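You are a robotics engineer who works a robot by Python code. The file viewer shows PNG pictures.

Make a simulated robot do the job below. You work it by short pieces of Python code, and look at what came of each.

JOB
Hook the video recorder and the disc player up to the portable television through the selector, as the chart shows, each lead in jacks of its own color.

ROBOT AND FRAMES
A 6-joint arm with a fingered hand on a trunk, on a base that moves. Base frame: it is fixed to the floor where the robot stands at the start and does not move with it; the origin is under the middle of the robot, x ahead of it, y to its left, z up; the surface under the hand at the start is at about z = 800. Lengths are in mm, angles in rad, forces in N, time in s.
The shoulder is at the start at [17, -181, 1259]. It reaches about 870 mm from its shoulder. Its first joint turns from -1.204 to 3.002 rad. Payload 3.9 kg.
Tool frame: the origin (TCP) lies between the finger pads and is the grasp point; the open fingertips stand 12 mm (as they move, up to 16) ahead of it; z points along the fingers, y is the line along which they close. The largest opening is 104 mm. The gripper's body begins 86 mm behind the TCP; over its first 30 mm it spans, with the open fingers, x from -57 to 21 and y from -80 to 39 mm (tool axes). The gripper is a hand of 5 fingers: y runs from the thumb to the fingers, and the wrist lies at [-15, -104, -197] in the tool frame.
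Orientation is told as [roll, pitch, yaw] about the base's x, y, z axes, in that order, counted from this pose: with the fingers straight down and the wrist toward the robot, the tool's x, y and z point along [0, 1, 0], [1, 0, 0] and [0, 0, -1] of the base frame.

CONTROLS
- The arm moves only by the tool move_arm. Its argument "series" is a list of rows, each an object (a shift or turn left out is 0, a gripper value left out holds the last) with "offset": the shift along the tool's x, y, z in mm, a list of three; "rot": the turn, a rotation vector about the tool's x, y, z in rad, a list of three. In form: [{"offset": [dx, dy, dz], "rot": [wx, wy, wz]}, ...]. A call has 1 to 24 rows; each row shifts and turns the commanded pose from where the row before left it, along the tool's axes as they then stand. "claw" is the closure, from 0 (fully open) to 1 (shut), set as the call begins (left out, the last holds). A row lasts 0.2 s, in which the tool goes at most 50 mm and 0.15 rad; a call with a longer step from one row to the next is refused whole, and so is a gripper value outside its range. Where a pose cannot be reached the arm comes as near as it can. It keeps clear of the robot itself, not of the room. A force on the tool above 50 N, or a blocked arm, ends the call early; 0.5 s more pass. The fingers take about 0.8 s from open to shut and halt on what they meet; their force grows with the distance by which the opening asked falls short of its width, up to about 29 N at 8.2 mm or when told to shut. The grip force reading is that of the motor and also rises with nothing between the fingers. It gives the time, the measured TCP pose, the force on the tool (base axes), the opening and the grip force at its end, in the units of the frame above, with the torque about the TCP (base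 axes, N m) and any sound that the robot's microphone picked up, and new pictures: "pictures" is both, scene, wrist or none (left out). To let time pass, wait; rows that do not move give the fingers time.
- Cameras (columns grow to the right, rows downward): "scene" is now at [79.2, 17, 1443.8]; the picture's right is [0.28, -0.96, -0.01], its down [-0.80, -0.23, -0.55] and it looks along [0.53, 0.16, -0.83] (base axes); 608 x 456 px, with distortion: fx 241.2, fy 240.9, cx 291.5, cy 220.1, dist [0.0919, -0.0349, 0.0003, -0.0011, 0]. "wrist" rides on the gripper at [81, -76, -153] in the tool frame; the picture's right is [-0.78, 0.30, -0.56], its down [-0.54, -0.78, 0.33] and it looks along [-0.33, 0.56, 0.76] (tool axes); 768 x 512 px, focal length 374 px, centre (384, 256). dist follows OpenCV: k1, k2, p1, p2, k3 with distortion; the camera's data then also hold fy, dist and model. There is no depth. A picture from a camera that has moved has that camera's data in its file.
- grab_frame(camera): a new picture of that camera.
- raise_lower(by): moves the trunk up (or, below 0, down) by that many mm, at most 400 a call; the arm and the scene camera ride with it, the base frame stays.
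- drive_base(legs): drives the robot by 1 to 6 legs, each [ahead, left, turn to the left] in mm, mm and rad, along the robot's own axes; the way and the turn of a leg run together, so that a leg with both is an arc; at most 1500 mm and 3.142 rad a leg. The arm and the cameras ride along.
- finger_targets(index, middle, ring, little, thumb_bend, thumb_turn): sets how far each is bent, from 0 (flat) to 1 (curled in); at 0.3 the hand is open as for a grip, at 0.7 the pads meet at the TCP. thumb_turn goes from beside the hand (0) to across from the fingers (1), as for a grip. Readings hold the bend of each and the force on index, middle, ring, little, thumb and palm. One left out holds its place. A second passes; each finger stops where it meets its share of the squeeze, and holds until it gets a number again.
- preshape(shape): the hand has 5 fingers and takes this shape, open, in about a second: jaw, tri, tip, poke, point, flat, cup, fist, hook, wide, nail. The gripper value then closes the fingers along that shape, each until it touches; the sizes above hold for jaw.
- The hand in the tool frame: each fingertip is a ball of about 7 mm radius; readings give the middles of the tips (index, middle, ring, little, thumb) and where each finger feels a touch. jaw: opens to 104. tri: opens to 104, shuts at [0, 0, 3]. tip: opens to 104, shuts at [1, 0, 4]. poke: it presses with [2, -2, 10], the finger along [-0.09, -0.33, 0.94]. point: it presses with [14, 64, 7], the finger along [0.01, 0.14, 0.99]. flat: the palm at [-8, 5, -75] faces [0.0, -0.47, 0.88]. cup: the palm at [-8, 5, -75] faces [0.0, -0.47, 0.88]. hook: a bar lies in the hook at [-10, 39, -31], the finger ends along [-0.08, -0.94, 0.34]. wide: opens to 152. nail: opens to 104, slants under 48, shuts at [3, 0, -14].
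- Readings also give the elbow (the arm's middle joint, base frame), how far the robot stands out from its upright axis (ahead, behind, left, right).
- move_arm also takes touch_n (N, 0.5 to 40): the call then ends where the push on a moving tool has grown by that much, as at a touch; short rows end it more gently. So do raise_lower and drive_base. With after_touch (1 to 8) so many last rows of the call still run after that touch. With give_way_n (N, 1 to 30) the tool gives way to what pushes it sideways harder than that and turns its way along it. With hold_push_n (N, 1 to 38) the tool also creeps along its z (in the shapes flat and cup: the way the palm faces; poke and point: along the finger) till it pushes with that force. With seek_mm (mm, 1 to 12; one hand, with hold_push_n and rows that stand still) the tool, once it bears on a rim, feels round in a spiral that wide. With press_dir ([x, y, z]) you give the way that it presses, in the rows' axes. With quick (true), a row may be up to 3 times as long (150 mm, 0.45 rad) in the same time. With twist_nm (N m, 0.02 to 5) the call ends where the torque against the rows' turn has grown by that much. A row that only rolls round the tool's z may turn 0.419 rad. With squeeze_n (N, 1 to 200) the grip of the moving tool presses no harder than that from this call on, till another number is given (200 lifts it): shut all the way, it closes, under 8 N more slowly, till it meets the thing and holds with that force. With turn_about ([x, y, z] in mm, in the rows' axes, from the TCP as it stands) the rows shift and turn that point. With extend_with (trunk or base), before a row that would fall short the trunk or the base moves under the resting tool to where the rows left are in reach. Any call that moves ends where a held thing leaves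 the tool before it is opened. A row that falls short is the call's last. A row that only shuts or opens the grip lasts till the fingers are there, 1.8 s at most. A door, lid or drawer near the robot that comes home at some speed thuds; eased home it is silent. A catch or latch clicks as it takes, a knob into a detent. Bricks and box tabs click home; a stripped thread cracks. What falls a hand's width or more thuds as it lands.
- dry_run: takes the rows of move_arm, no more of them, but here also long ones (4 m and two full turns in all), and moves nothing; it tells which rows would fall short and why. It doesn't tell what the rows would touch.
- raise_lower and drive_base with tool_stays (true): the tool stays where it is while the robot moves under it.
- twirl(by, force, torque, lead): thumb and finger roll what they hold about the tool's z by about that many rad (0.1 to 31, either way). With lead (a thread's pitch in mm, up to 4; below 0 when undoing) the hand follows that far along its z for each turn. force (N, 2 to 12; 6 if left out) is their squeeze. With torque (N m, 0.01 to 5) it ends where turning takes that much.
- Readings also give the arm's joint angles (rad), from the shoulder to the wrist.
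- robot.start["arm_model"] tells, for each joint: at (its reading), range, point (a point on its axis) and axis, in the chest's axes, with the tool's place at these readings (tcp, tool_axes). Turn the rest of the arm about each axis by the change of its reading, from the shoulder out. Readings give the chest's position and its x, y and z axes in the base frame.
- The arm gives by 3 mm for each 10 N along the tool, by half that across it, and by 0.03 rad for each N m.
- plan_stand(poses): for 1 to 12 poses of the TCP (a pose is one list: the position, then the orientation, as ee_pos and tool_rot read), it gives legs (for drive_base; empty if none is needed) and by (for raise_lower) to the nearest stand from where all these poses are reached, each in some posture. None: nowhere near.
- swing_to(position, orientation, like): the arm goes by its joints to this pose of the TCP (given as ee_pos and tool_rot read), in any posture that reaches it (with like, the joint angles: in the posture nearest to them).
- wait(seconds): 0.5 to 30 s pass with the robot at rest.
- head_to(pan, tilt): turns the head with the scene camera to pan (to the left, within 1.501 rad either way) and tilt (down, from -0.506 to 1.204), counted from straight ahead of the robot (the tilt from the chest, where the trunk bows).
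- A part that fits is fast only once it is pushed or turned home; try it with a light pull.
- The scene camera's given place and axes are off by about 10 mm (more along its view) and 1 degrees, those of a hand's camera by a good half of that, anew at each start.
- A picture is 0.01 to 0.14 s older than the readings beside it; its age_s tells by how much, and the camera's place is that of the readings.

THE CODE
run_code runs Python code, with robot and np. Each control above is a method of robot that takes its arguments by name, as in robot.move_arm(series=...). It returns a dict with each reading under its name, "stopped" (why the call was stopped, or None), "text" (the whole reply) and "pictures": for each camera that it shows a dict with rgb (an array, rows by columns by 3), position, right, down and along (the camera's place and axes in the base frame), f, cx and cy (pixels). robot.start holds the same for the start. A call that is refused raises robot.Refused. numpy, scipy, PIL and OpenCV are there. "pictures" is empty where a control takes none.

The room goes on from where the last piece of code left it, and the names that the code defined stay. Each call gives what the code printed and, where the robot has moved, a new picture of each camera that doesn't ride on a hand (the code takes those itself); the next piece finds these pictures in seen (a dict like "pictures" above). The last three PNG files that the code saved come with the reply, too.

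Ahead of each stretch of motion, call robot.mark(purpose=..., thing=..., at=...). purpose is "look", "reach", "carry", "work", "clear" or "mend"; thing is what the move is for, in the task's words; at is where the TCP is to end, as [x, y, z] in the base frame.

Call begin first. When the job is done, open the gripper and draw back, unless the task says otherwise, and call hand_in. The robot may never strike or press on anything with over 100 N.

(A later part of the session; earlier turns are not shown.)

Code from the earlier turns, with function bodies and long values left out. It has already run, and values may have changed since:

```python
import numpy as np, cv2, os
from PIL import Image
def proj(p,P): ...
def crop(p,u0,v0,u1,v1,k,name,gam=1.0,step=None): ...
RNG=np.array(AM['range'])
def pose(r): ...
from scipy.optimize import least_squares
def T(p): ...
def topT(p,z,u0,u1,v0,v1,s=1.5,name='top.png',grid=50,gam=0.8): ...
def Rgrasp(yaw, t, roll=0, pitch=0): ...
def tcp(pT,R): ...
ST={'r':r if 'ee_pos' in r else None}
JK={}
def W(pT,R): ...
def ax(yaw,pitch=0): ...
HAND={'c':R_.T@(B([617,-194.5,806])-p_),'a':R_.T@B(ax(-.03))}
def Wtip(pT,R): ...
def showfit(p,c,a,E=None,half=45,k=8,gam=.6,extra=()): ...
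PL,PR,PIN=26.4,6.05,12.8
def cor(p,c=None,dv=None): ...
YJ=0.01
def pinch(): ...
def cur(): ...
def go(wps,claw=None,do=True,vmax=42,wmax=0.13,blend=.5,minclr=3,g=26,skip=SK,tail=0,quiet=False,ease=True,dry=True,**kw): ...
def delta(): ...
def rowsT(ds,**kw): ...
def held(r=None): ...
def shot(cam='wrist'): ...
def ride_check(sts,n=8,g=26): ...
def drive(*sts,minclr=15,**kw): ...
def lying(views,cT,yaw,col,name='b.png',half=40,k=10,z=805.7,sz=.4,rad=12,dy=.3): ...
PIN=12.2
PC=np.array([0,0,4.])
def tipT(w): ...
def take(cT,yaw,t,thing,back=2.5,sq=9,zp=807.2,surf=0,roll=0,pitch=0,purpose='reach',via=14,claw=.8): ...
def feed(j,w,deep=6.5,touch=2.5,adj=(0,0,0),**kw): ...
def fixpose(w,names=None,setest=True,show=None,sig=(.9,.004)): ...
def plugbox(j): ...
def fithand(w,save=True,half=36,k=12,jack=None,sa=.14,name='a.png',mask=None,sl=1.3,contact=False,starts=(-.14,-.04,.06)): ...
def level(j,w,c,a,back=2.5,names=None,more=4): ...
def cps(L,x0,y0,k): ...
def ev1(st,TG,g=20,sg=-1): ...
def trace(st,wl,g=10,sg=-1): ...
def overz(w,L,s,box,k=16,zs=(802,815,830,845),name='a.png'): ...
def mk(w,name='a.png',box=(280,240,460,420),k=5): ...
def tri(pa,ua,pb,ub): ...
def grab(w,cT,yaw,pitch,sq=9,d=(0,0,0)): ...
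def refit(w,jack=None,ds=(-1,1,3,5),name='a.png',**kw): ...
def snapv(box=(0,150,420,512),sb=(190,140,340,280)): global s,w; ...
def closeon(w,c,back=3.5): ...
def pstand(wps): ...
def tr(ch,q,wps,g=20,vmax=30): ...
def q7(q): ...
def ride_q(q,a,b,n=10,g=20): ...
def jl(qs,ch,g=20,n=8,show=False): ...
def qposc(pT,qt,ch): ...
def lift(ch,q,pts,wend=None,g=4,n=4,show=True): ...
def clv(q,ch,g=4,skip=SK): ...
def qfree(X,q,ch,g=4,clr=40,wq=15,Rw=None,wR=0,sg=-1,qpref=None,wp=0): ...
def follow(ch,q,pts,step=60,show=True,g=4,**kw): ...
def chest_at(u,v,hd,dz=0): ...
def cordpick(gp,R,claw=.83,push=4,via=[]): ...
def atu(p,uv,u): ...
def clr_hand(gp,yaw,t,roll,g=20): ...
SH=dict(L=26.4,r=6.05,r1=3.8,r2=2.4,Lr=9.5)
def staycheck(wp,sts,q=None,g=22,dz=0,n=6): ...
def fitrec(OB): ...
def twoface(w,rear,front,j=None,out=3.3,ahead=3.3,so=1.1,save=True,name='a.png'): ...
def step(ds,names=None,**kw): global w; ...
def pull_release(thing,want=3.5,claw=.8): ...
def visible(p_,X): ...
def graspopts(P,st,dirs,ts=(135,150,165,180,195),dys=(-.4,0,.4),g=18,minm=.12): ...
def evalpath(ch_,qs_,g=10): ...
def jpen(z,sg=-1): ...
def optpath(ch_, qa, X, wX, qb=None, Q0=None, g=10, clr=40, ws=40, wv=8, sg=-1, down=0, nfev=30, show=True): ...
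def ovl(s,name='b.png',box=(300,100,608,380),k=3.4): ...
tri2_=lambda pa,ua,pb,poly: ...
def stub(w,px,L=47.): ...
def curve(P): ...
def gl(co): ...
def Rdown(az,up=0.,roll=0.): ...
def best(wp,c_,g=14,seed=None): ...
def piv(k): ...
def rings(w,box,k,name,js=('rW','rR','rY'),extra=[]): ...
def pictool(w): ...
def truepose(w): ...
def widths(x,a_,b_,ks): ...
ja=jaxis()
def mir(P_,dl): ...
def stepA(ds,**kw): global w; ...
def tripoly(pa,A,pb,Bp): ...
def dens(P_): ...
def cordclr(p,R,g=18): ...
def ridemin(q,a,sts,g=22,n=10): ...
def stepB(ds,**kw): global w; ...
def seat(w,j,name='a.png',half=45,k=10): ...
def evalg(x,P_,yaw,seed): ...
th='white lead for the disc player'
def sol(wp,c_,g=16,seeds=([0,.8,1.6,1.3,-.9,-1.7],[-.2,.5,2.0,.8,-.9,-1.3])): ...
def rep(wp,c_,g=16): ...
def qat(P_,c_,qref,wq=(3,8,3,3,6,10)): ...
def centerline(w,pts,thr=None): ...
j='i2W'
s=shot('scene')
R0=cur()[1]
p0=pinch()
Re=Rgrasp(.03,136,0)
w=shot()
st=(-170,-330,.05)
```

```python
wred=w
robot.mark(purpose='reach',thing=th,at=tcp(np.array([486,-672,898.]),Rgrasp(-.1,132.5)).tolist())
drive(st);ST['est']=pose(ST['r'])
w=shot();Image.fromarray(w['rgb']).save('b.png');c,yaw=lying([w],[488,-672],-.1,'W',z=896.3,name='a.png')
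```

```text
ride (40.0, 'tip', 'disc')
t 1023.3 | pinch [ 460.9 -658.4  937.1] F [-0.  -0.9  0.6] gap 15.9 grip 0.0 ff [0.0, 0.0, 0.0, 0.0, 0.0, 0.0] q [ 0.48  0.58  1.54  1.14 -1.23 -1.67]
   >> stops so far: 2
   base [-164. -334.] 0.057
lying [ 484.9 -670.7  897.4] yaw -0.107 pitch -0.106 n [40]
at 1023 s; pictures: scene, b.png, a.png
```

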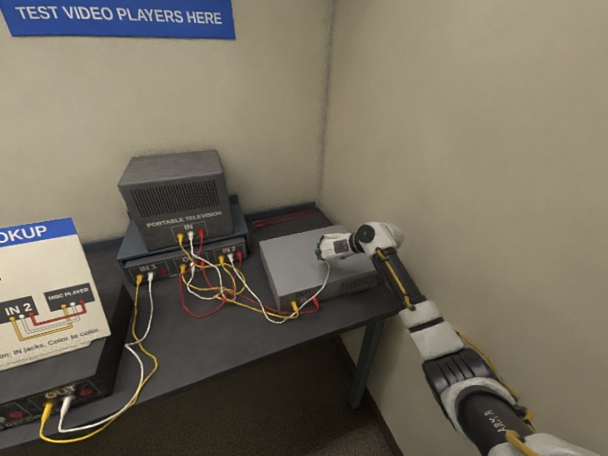

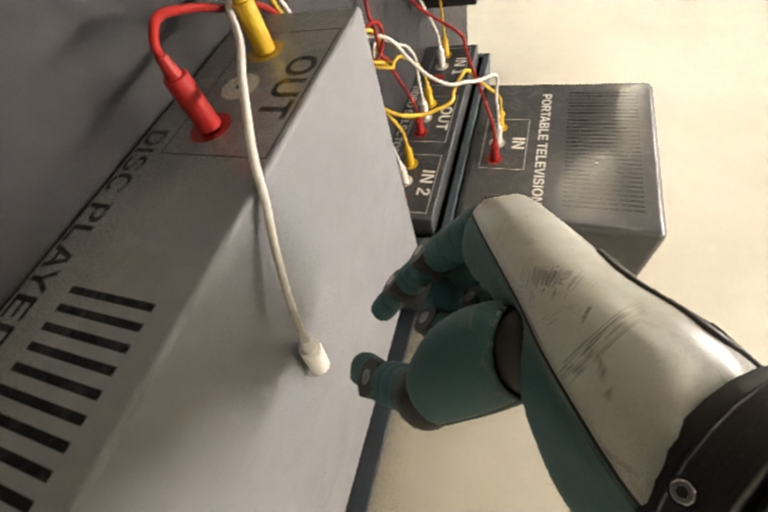

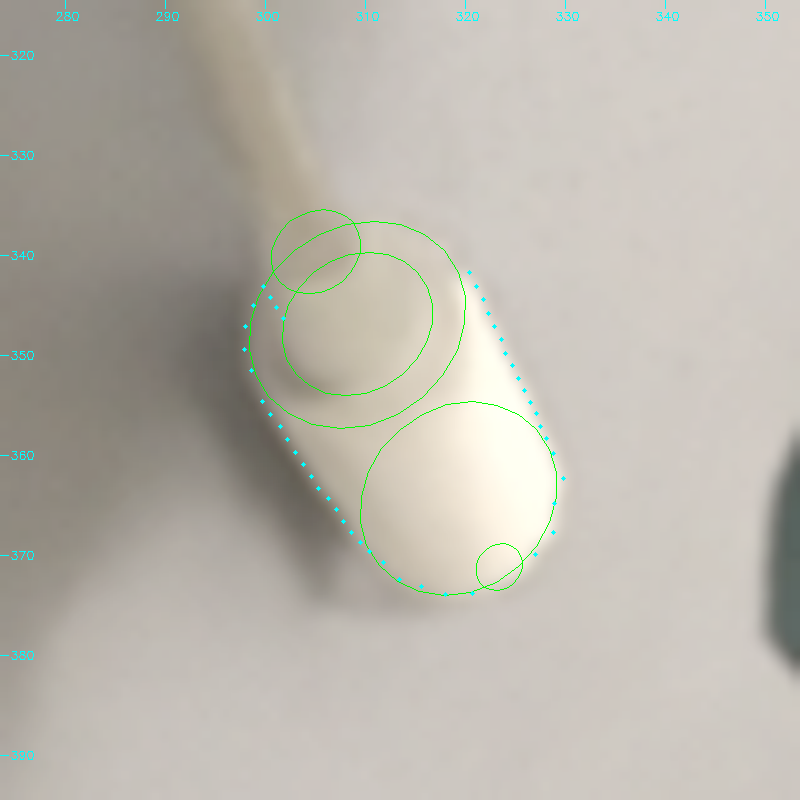

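```python
fixpose(w,names=['dR','dY'],sig=(2,.005),setest=False);c,yaw=lying([w],c,yaw,'W',z=896.3,name=None,rad=4,dy=.1);w0=w
Rg=Rgrasp(yaw,134);gp=c-2.8*ax(yaw)
go([W([gp[0],gp[1],918],Rg)],claw=.8,g=20)
w=shot();fixpose(w,names=['dR','dY'],setest=False,sig=(2,.005))
c1,yaw1=lying([w],c,yaw,'W',z=896.3,name='a.png',rad=4,dy=.1)
c2,yaw2=lying([w,w0],c,yaw,'W',z=896.3,sz=1.5,name='b.png',rad=3,dy=.1)
print(T(truepose(w)[0]-cur()[0]))
```

```text
fixpose {'dR': 18, 'dY': 10} med 0.22 tcp shift [-2.9  0.3 -1.4] vs est [-2.9  0.3 -1.4]
lying [ 478.  -672.6  897.6] yaw -0.094 pitch -0.12 n [40]
rows 1 ik err 0.0 jump 0.17 q end [ 0.53  0.58  0.    1.38  1.21 -1.18 -1.84] [(29.0, 'idx', 'disc', 0), (37.0, 'wrist', 'wallR', 0), (110.0, 'idx', 'p_dR', 0)]
t 1024.1 | pinch [ 474.9 -669.9  918.5] F [ 0.1  0.7 -0.2] gap 19.8 grip 0.1 ff [0.0, 0.1, 0.0, 0.1, 0.1, 0.1] q [ 0.52  0.57  1.4   1.19 -1.19 -1.82]
   >> stops so far: 2
fixpose {'dR': 18} med 0.22 tcp shift [-1.6 -0.8 -2.4] vs est [-1.8  0.7 -2.1]
lying [ 476.6 -672.8  897.4] yaw -0.106 pitch -0.104 n [29]
lying [ 480.9 -671.7  895.9] yaw -0.106 pitch -0.103 n [29, 39]
[-1.765  0.748 -2.056]
at 1024 s; pictures: scene, a.png, b.png
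```

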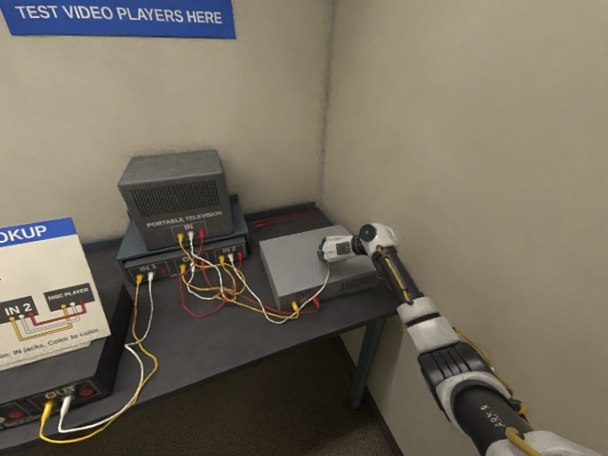

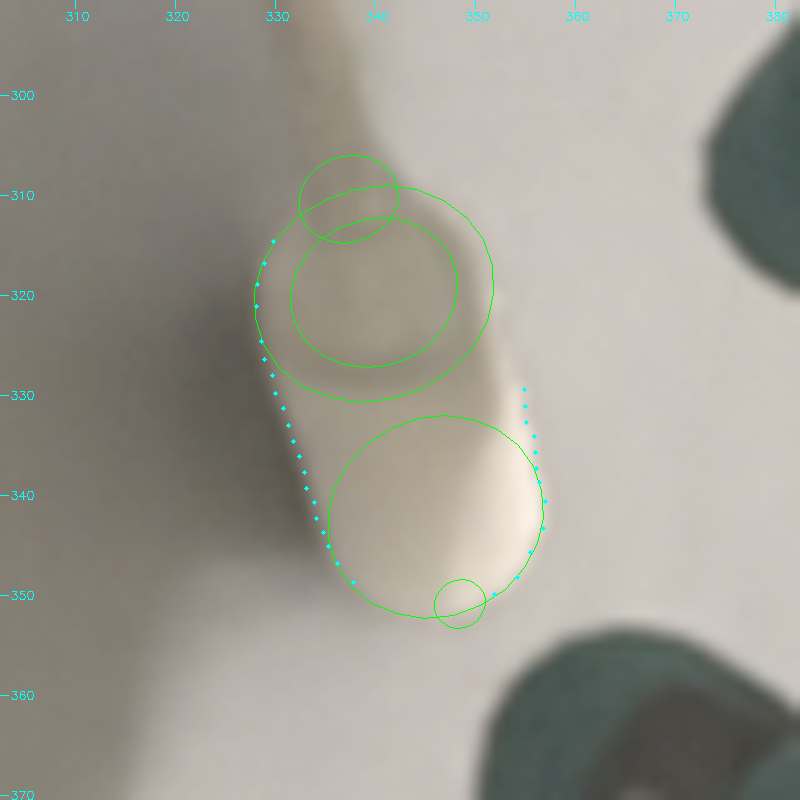

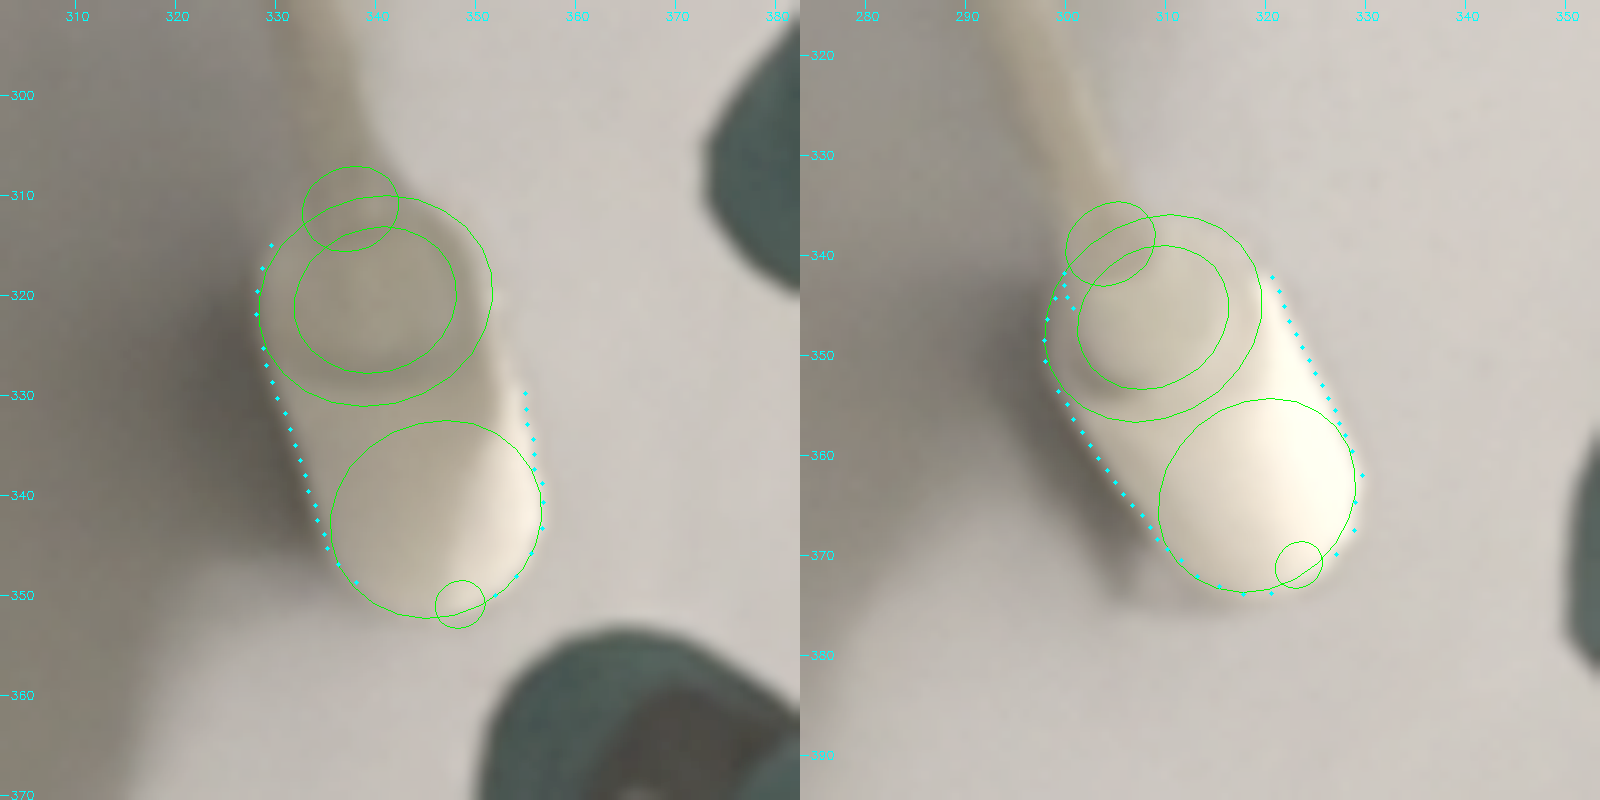

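```python
off=T(truepose(w)[0]-cur()[0]);c=np.array([481.,-671.7,895.9])-off*[1,1,0]+[0,0,2]
take(c,-.106,132.5,th,back=2.5,zp=807.3,via=8,surf=91.)
w=shot();crop(w,320,280,430,390,8,'a.png',.8,step=10)
```

```text
t 1025.1 | pinch [ 480.  -672.   898.3] F [-0.9  0.1 -0.8] gap 20.2 grip 0.0 ff [0.1, 0.0, 0.0, 0.0, 0.0, 0.1] q [ 0.52  0.55  1.35  1.19 -1.14 -1.88]
   >> stops so far: 2
t 1026.3 | pinch [ 481.1 -672.3  898.5] F [1.4 0.8 3.7] gap 5.8 grip 8.8 ff [12.1, 0.1, 0.0, 0.0, 8.6, 0.1] q [ 0.52  0.55  1.34  1.2  -1.13 -1.89]
   >> touch: [[2.5, 9.3, 7.3], -, -, -, [0.0, -5.2, 2.6]]
   >> stops so far: 2
hand [ 0.9 -0.6  8.2] [-0.68 -0.    0.74] (3.5, 2.5)
at 1026 s; pictures: scene, a.png
```

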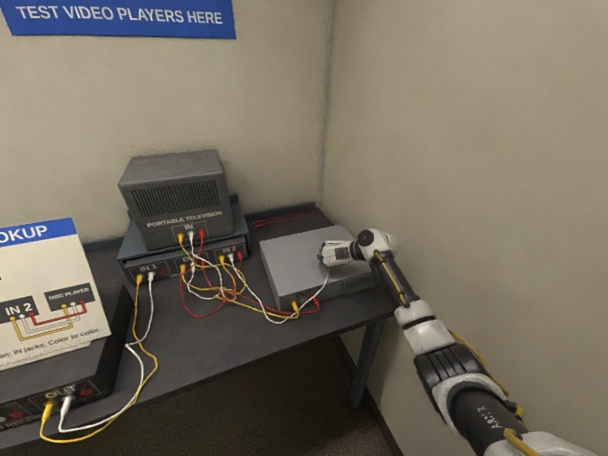

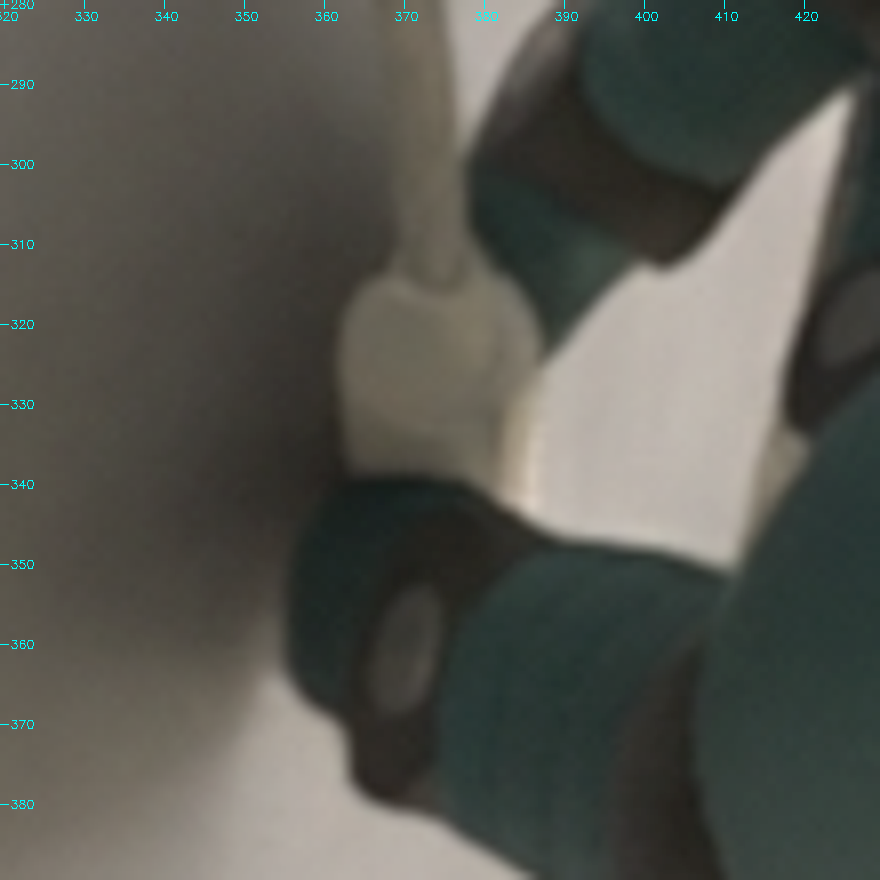

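```python
j='dW';NM=['dR','dY']
robot.mark(purpose='carry',thing=th,at=Wtip(JK[j]-9*ja,Rgrasp(YJ,135,0))[0].tolist())
rowsT([[0,0,3],[-2,0,6],[-6,1,8],[-12,2,6]]);print(held())
w=shot();fithand(w,starts=(-.1,-.04,.02),sa=.1)
```

```text
t 1027.7 | pinch [ 460.7 -667.9  920.3] F [ 0.4 -0.2 -0.1] gap 8.1 grip 3.8 ff [4.2, 0.0, 0.1, 0.0, 4.1, 0.1] q [ 0.44  0.6   1.51  1.21 -1.13 -1.77]
   >> touch: [[0.5, 7.0, 4.4], -, -, -, [0.9, -5.3, 3.2]]
   >> stops so far: 2
True
   starts [(np.float64(4.2), [27.6, -2.9, -2.9]), (np.float64(1.0), [28.0, -1.6, -2.2]), (np.float64(0.8), [28.0, -1.6, -2.2])]
in hand c [-0.2  0.4  7. ] a [-0.647 -0.017  0.763] out,ahead (1.8, 2.4) | yaw,pitch [-7.  -2.3] n [1, 0, 0, 4, 0]
at 1028 s; pictures: scene, a.png
```

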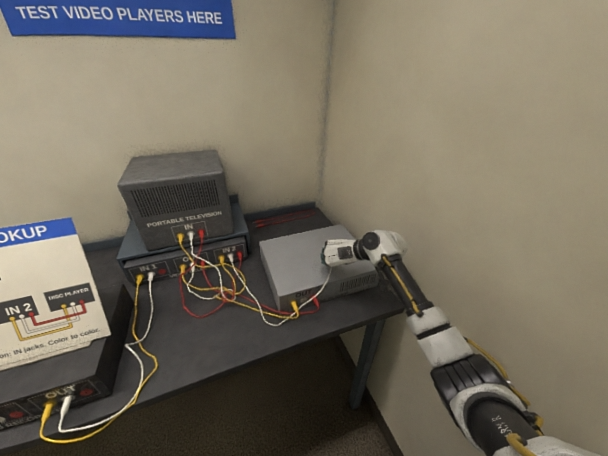

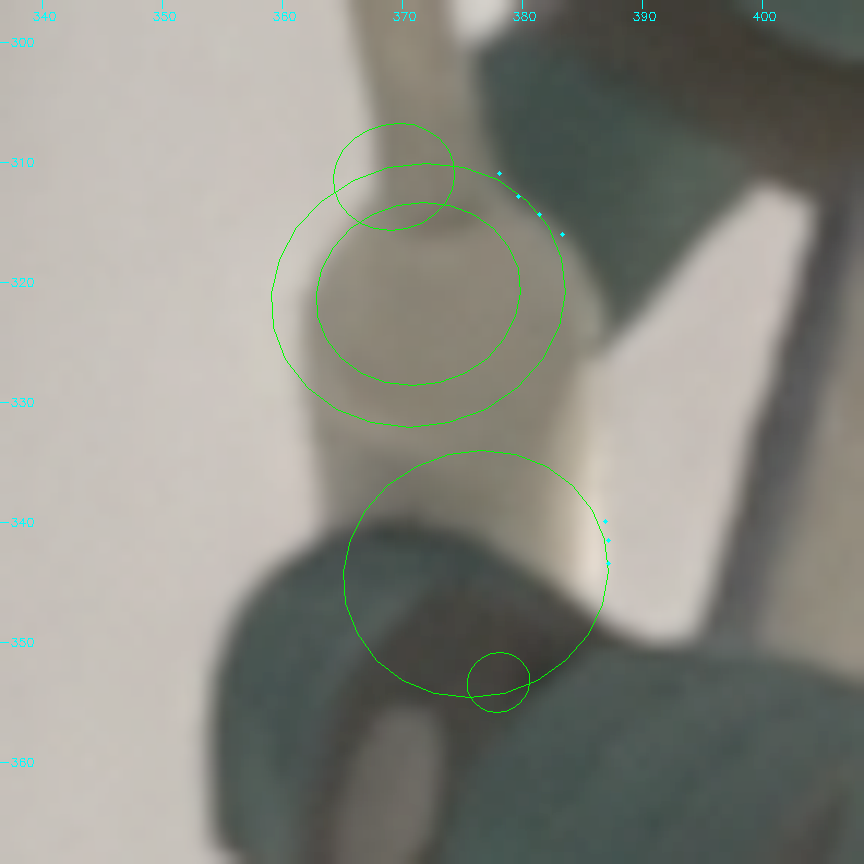

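```python
HAND['c']=np.array([-.8,-.4,6.6]);HAND['a']=np.array([-.56,-.03,.83]);HAND['a']/=np.linalg.norm(HAND['a'])
Rj=Rgrasp(YJ,130,0)
go([W([370,-640,922],Rgrasp(-.08,132,0)),W([325,-595,905],Rgrasp(-.03,131,0)),W([326,-562,866],Rj)],vmax=24,g=14)
print(held());w=shot();fixpose(w,names=NM,sig=(2,.005),setest=False);fithand(w,jack=j,starts=(-.1,-.04,.02),sa=.1,save=False);Image.fromarray(w['rgb']).save('b.png')
```

```text
rows 11 ik err 0.0 jump 0.1 q end [-0.08  0.58  0.    2.02  1.12 -0.93 -1.69] [(30.0, 'idx', 'disc', 0), (36.0, 'idx', 'p_dY', 10), (38.0, 'thb', 'p_dR', 10), (46.0, 'wrist', 'wallR', 0)]
t 1030.2 | pinch [ 325.  -561.2  867.6] F [-0.2  0.1  0. ] gap 8.1 grip 4.4 ff [4.0, 0.0, 0.0, 0.0, 3.9, 0.1] q [-0.08  0.57  2.04  1.1  -0.95 -1.68]
   >> touch: [[1.5, 6.7, 3.8], -, -, -, [1.4, -6.4, 3.0]]
   >> stops so far: 2
True
fixpose {'dR': 16, 'dY': 8} med 0.21 tcp shift [-1.7 -3.4 -1. ] vs est [-1.7 -3.3 -0.8]
   starts [(np.float64(25.6), [-33.5, -4.3, 22.0]), (np.float64(26.0), [-33.4, -4.5, 22.1]), (np.float64(26.0), [-33.3, -4.6, 22.1])]
in hand c [-1.2  0.2  7.4] a [-0.578  0.052  0.814] out,ahead (1.0, 3.4) | yaw,pitch [ 3.4 -5. ] n [21, 0, 2, 5, 0] ('tip-jack', array([-33.4,  -4.5,  22.1]))
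at 1030 s; pictures: scene, a.png, b.png
```

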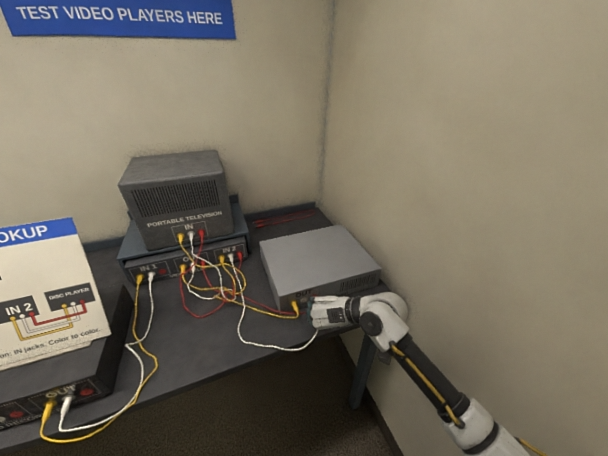

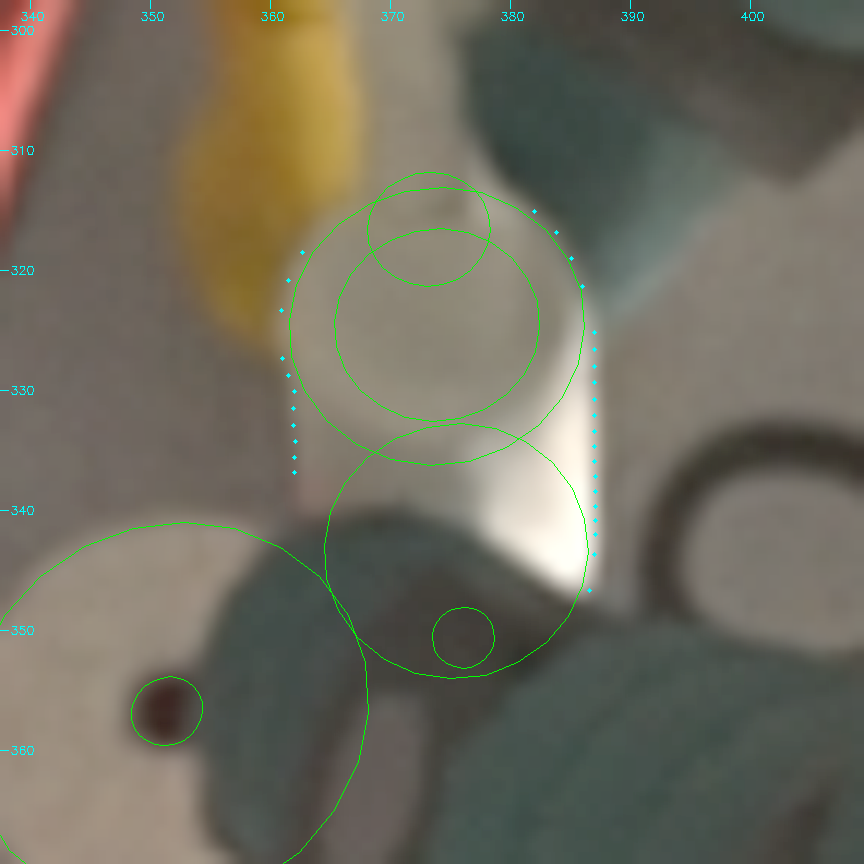

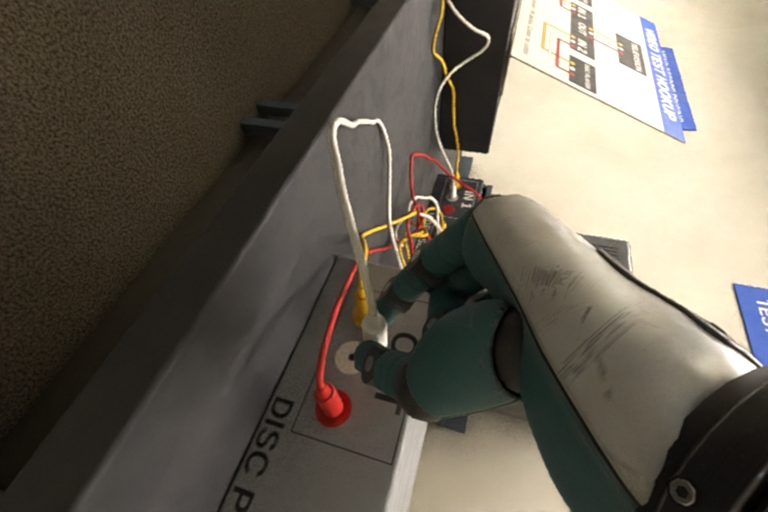

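```python
def avgshot(n=6):
    ws=[shot() for i in range(n)];w_=dict(ws[-1]);w_['rgb']=np.mean([x['rgb'].astype(float) for x in ws],0).round().astype(np.uint8);return w_
def enh(w,name='b.png',box=(345,290,405,360),k=14,lo=None,hi=None):
    im=crop(w,*box,k,None,1).astype(float);lo=np.percentile(im,15) if lo is None else lo;hi=np.percentile(im,90) if hi is None else hi
    im=(np.clip((im-lo)/(hi-lo),0,1)*255).astype(np.uint8);im=np.ascontiguousarray(im)
    for u in range(box[0],box[2],5): x=int((u-box[0]+.5)*k);cv2.line(im,(x,0),(x,8),(0,255,255),1);cv2.putText(im,str(u),(x-10,20),0,.4,(0,255,255),1)
    for v in range(box[1],box[3],5): y=int((v-box[1]+.5)*k);cv2.line(im,(0,y),(8,y),(0,255,255),1);cv2.putText(im,str(v),(10,y+4),0,.4,(0,255,255),1)
    Image.fromarray(im).save(name)
dv=w['dv'];w=avgshot();w['dv']=dv;enh(w,lo=70,hi=140);print(SH,PL,PIN,PC)
```

```text
{'L': 26.4, 'r': 6.05, 'r1': 3.8, 'r2': 2.4, 'Lr': 9.5} 26.4 12.2 [0. 0. 4.]
at 1030 s; pictures: b.png
```

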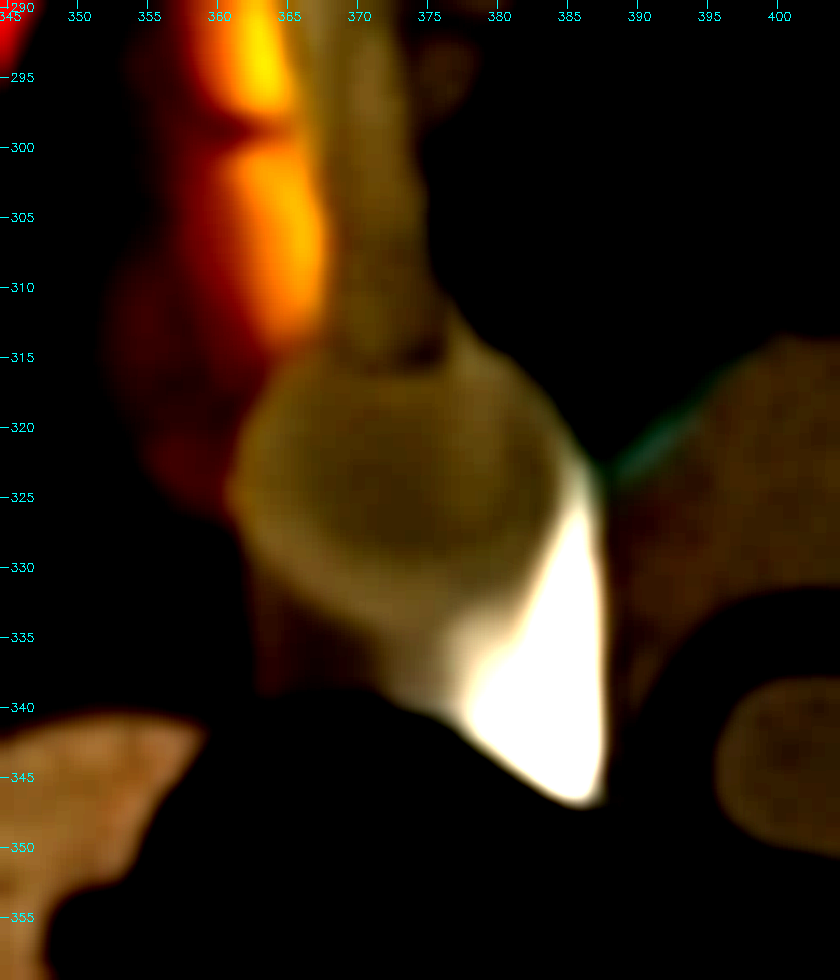

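```python
def manfit(w,rear,boot,ahead=2.8,sl=1.5,ym=-.4,jack=None,save=True,name='a.png'):
    p,R=truepose(w);cp=cor(w)
    def un(x): a=x[3:]/np.linalg.norm(x[3:]);return x[:3],a
    def f(x):
        c,a=un(x);m=c+a*((PC-c)@a)
        return np.r_[(proj(cp,p+R@(c-a*PL/2))[0]-rear)/.4,(proj(cp,p+R@(c-a*(PL/2+SH['Lr'])))[0]-boot)/.4,((c-PC)@a-ahead)/sl,(m[1]-ym)/.6,(np.linalg.norm(x[3:])-1)*10]
    c,a=un(least_squares(f,np.r_[HAND['c'],HAND['a']]).x);keep=dict(HAND);HAND.update(c=c,a=a);aT=T(R@a)
    print('manfit c',c.round(1),'a',a.round(3),delta(),'yaw,pitch',np.degrees([np.arctan2(aT[1],aT[0]),np.arcsin(aT[2])]).round(1),(tipT(w)-JK[jack]).round(1) if jack else '')
    if name: Image.fromarray(showfit(w,p+R@c,R@a,None,36,12)).save(name)
    if not save: HAND.update(keep)
manfit(w,(374,323.8),(372.3,312.6),jack=j)
```

```text
manfit c [-2.4 -1.1  6.9] a [-0.659 -0.097  0.746] (0.2, 3.8) yaw,pitch [-5.2  1.1] [-32.9  -9.6  26. ]
at 1030 s; pictures: a.png
```

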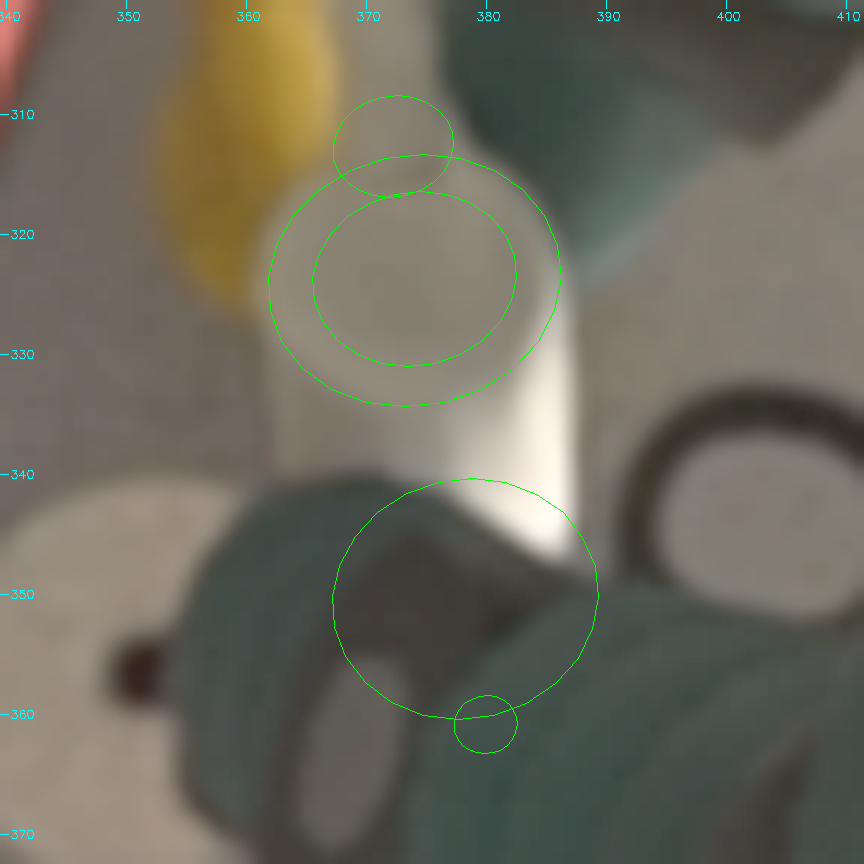

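```python
def manfit(w,rear,boot,mid=None,ahead=2.8,sl=1.5,ym=-.4,jack=None,save=True,name='a.png'):
    p,R=truepose(w);cp=cor(w)
    def un(x): a=x[3:]/np.linalg.norm(x[3:]);return x[:3],a
    def f(x):
        c,a=un(x);m=c+a*((PC-c)@a);r0=proj(cp,p+R@(c-a*PL/2))[0];r1=proj(cp,p+R@(c+a*PL/2))[0];d=(r1-r0)/np.linalg.norm(r1-r0)
        e=0 if mid is None else ((np.array(mid)-r0)@[-d[1],d[0]])/.25
        return np.r_[(r0-rear)/.35,(proj(cp,p+R@(c-a*(PL/2+SH['Lr'])))[0]-boot)/.5,e,((c-PC)@a-ahead)/sl,(m[1]-ym)/.6,(np.linalg.norm(x[3:])-1)*10]
    c,a=un(least_squares(f,np.r_[HAND['c'],HAND['a']]).x);keep=dict(HAND);HAND.update(c=c,a=a);aT=T(R@a)
    print('manfit c',c.round(1),'a',a.round(3),delta(),'yaw,pitch',np.degrees([np.arctan2(aT[1],aT[0]),np.arcsin(aT[2])]).round(1),(tipT(w)-JK[jack]).round(1) if jack else '')
    if name: Image.fromarray(showfit(w,p+R@c,R@a,None,36,12)).save(name)
    if not save: HAND.update(keep)
manfit(w,(374,323.8),(372.4,313),(375.1,341),jack=j)
off=T(truepose(w)[0]-cur()[0]);print(off)
Rj=Rgrasp(YJ+.06,127.5,0);print(T(Rj@HAND['a']))
wp=Wtip(JK[j]-9*ja-off,Rj)
go([Wtip(JK[j]-17*ja-off+[0,0,5],Rj),wp],vmax=14,g=14,minclr=0)
w=avgshot(4);fixpose(w,names=NM,sig=(2,.005),setest=False);print(tipT(w)-JK[j]);enh(w,lo=60,hi=140)
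```

```text
manfit c [-1.8 -1.1  7.4] a [-0.622 -0.089  0.778] (0.8, 3.9) yaw,pitch [-4.7 -1.6] [-32.9  -9.3  24. ]
[-1.75  -3.277 -0.824]
[ 1.    -0.019  0.02 ]
rows 4 ik err 0.0 jump 0.09 q end [ 0.    0.5   0.    1.87  1.2  -0.96 -1.91] [(4.0, 'idx', 'p_dY', 3), (10.0, 'thb', 'p_dR', 3), (41.0, 'curl', 'disc', 3)]
t 1031.4 | pinch [ 348.7 -554.1  840.9] F [ 0.6 -0.5 -0.4] gap 8.1 grip 4.1 ff [3.9, 0.0, 0.0, 0.0, 4.0, 0.0] q [ 0.    0.49  1.88  1.19 -0.97 -1.9 ]
   >> touch: [[0.5, 7.0, 3.8], -, -, -, [1.0, -6.1, 2.9]]
   >> stops so far: 2
fixpose {'dR': 20} med 0.27 tcp shift [ 0.3 -1.7 -0.6] vs est [ 0.2 -1.8 -1.3]
[-7.155  1.31  -1.079]
at 1031 s; pictures: scene, a.png, b.png
```

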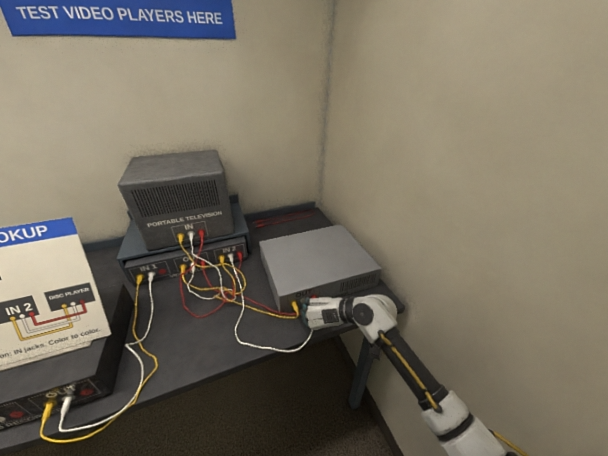

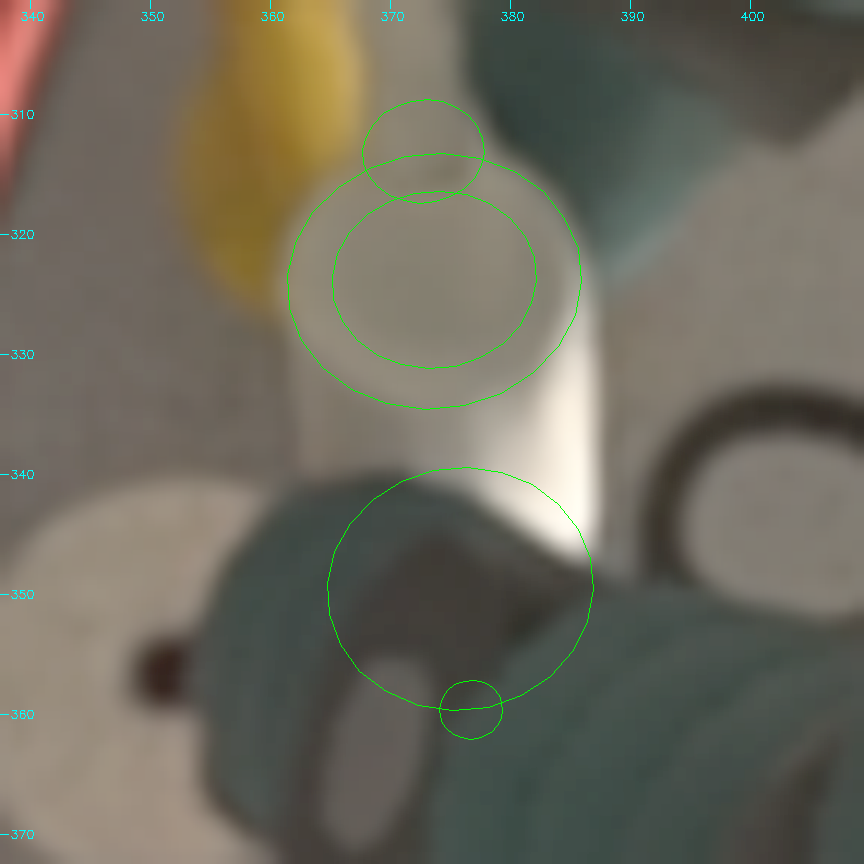

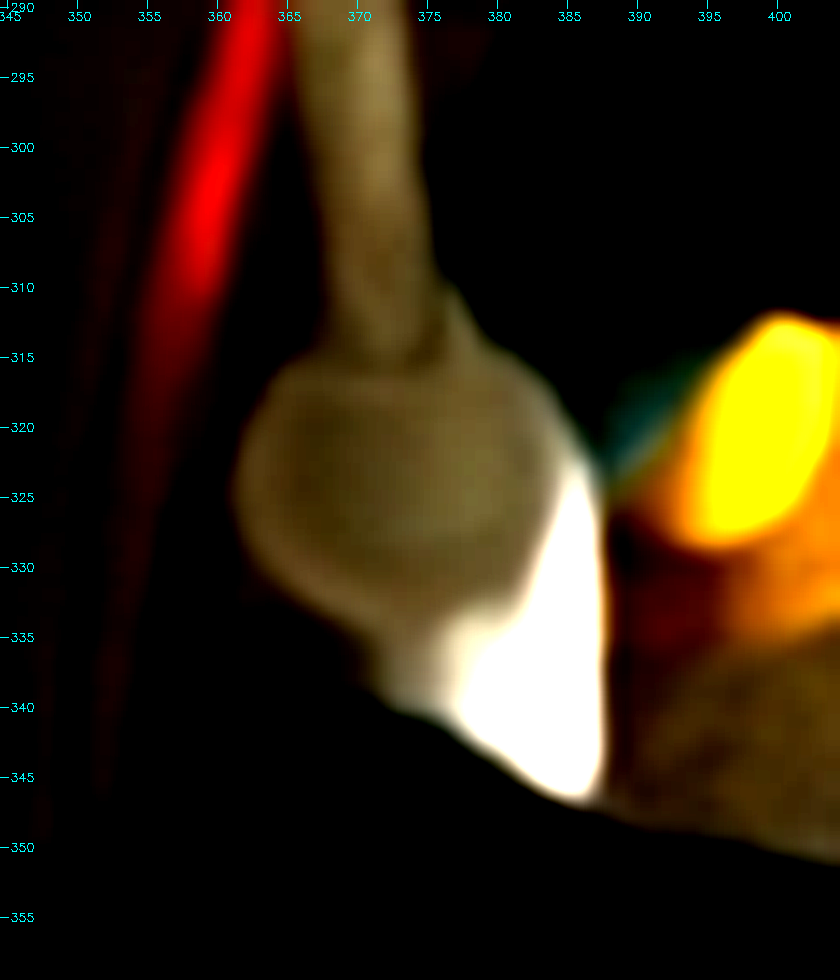

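```python
robot.mark(purpose='work',thing=th+', into the disc player OUT white',at=Wtip(JK[j]+9*ja,cur()[1])[0].tolist())
r=feed(j,w,adj=(0,0,.1),deep=7,touch=3)
if r['stopped']: ST['est']=pose(r)
w=avgshot(3);fixpose(w,names=NM,sig=(2,.005),setest=False);print(tipT(w)-JK[j]);pp,RR_=truepose(w);print('   d',(JK[j]-T(pp+RR_@PC)).round(1));enh(w,lo=50,hi=160)
```

```text
t 1033.2 | pinch [ 363.3 -554.6  843. ] F [-2.   0.5  0.1] gap 8.5 grip 4.9 ff [4.3, 0.1, 0.0, 0.0, 4.5, 0.1] q [ 0.05  0.48  1.83  1.18 -1.   -1.92]
   >> touch: [[1.1, 6.8, 3.6], -, -, -, [1.1, -5.1, 3.1]]
   >> stops so far: 2
fixpose {'dR': 14} med 0.24 tcp shift [-0.5 -2.2 -2. ] vs est [-0.1 -1.5 -1.8]
[ 6.728  0.173 -0.358]
   d [22.5 -1.5  0. ]
at 1033 s; pictures: scene, b.png
```

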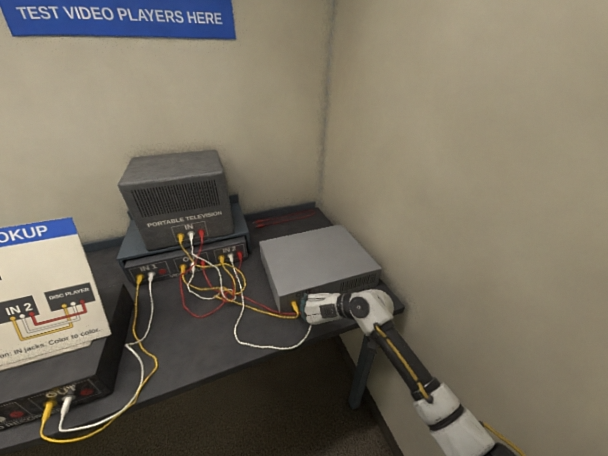

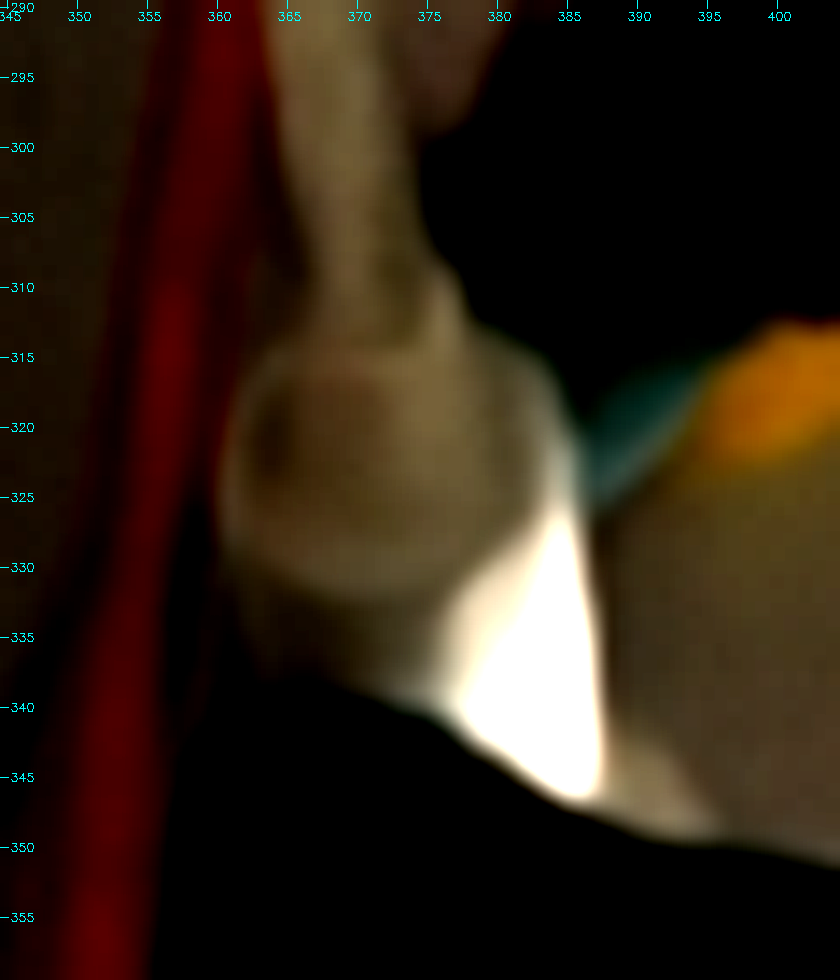

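```python
r=stepB([[1.8,0,0],[1.4,0,0]],claw=1.0,squeeze_n=10)
if 'snap' not in r['text'] and held(): r=stepB([[2.5,0,0]]*3,squeeze_n=12)
```

```text
t 1034.2 | pinch [ 366.9 -554.8  842. ] F [-3.3  0.  -0.3] gap 7.1 grip 9.8 ff [9.5, 0.0, 0.0, 0.2, 9.8, 0.0] q [ 0.07  0.47  1.82  1.18 -1.   -1.92]
   >> touch: [[0.7, 7.2, 4.3], -, -, -, [0.6, -5.7, 2.8]]
   >> stops so far: 2
   mean [-2.6 -0.4 -0.6] [0.7, 11.3, 4.2] [1.5, -11.1, 2.3]
fixpose {'dR': 16} med 0.13 tcp shift [-1.  -2.1 -0.9] vs est [-0.1 -1.6 -1.7]
   d [19.3 -1.4 -0. ]
t 1035.3 | pinch [ 370.8 -555.1  842.6] F [-5.8 -0.5  1.2] gap 7.5 grip 11.8 ff [12.5, 0.0, 0.0, 0.0, 12.4, 0.1] q [ 0.09  0.46  1.79  1.18 -1.01 -1.93]
   >> touch: [[2.0, 7.3, 4.3], -, -, -, [0.4, -4.6, 3.2]]
   >> stops so far: 2
   mean [-6.3  0.   0.8] [2.1, 10.8, 4.1] [0.5, -9.7, 2.7]
fixpose {'dR': 15} med 0.32 tcp shift [ 0.7 -1.8 -2.3] vs est [-2.1 -1.6 -2.6]
   d [13.8 -1.4  0.8]
at 1035 s; pictures: scene, a.png
```

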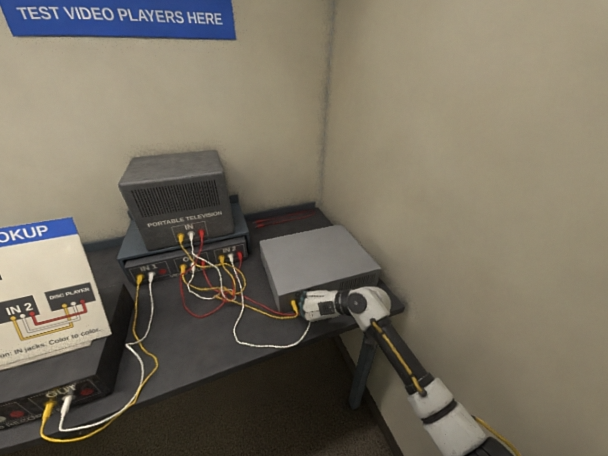

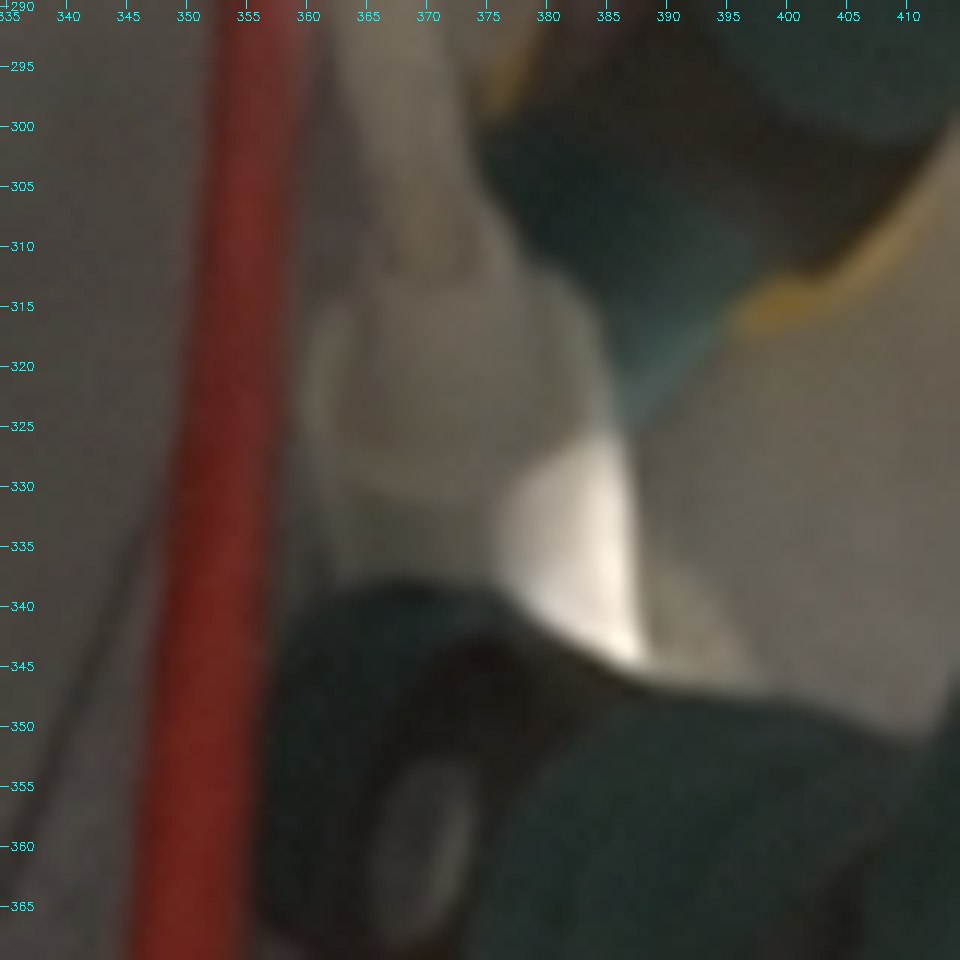

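```python
r=stepB([[1.6,0,.3],[1.6,0,.2]],squeeze_n=12)
```

```text
t 1036.2 | pinch [ 374.1 -554.3  842.6] F [-6.6  1.2  0.7] gap 7.5 grip 11.4 ff [13.2, 0.0, 0.1, 0.0, 12.0, 0.1] q [ 0.1   0.46  1.78  1.18 -1.02 -1.94]
   >> touch: [[2.0, 6.7, 3.7], -, -, -, [0.6, -5.0, 3.2]]
   >> stops so far: 2
   mean [-6.5  1.3  0.3] [2.1, 10.8, 4.1] [0.5, -9.7, 2.7]
fixpose {'dR': 14} med 0.55 tcp shift [ 0.7 -2.6 -2.5] vs est [-2.  -1.6 -3.2]
   d [10.5 -1.5  1. ]
at 1036 s; pictures: scene, a.png
```

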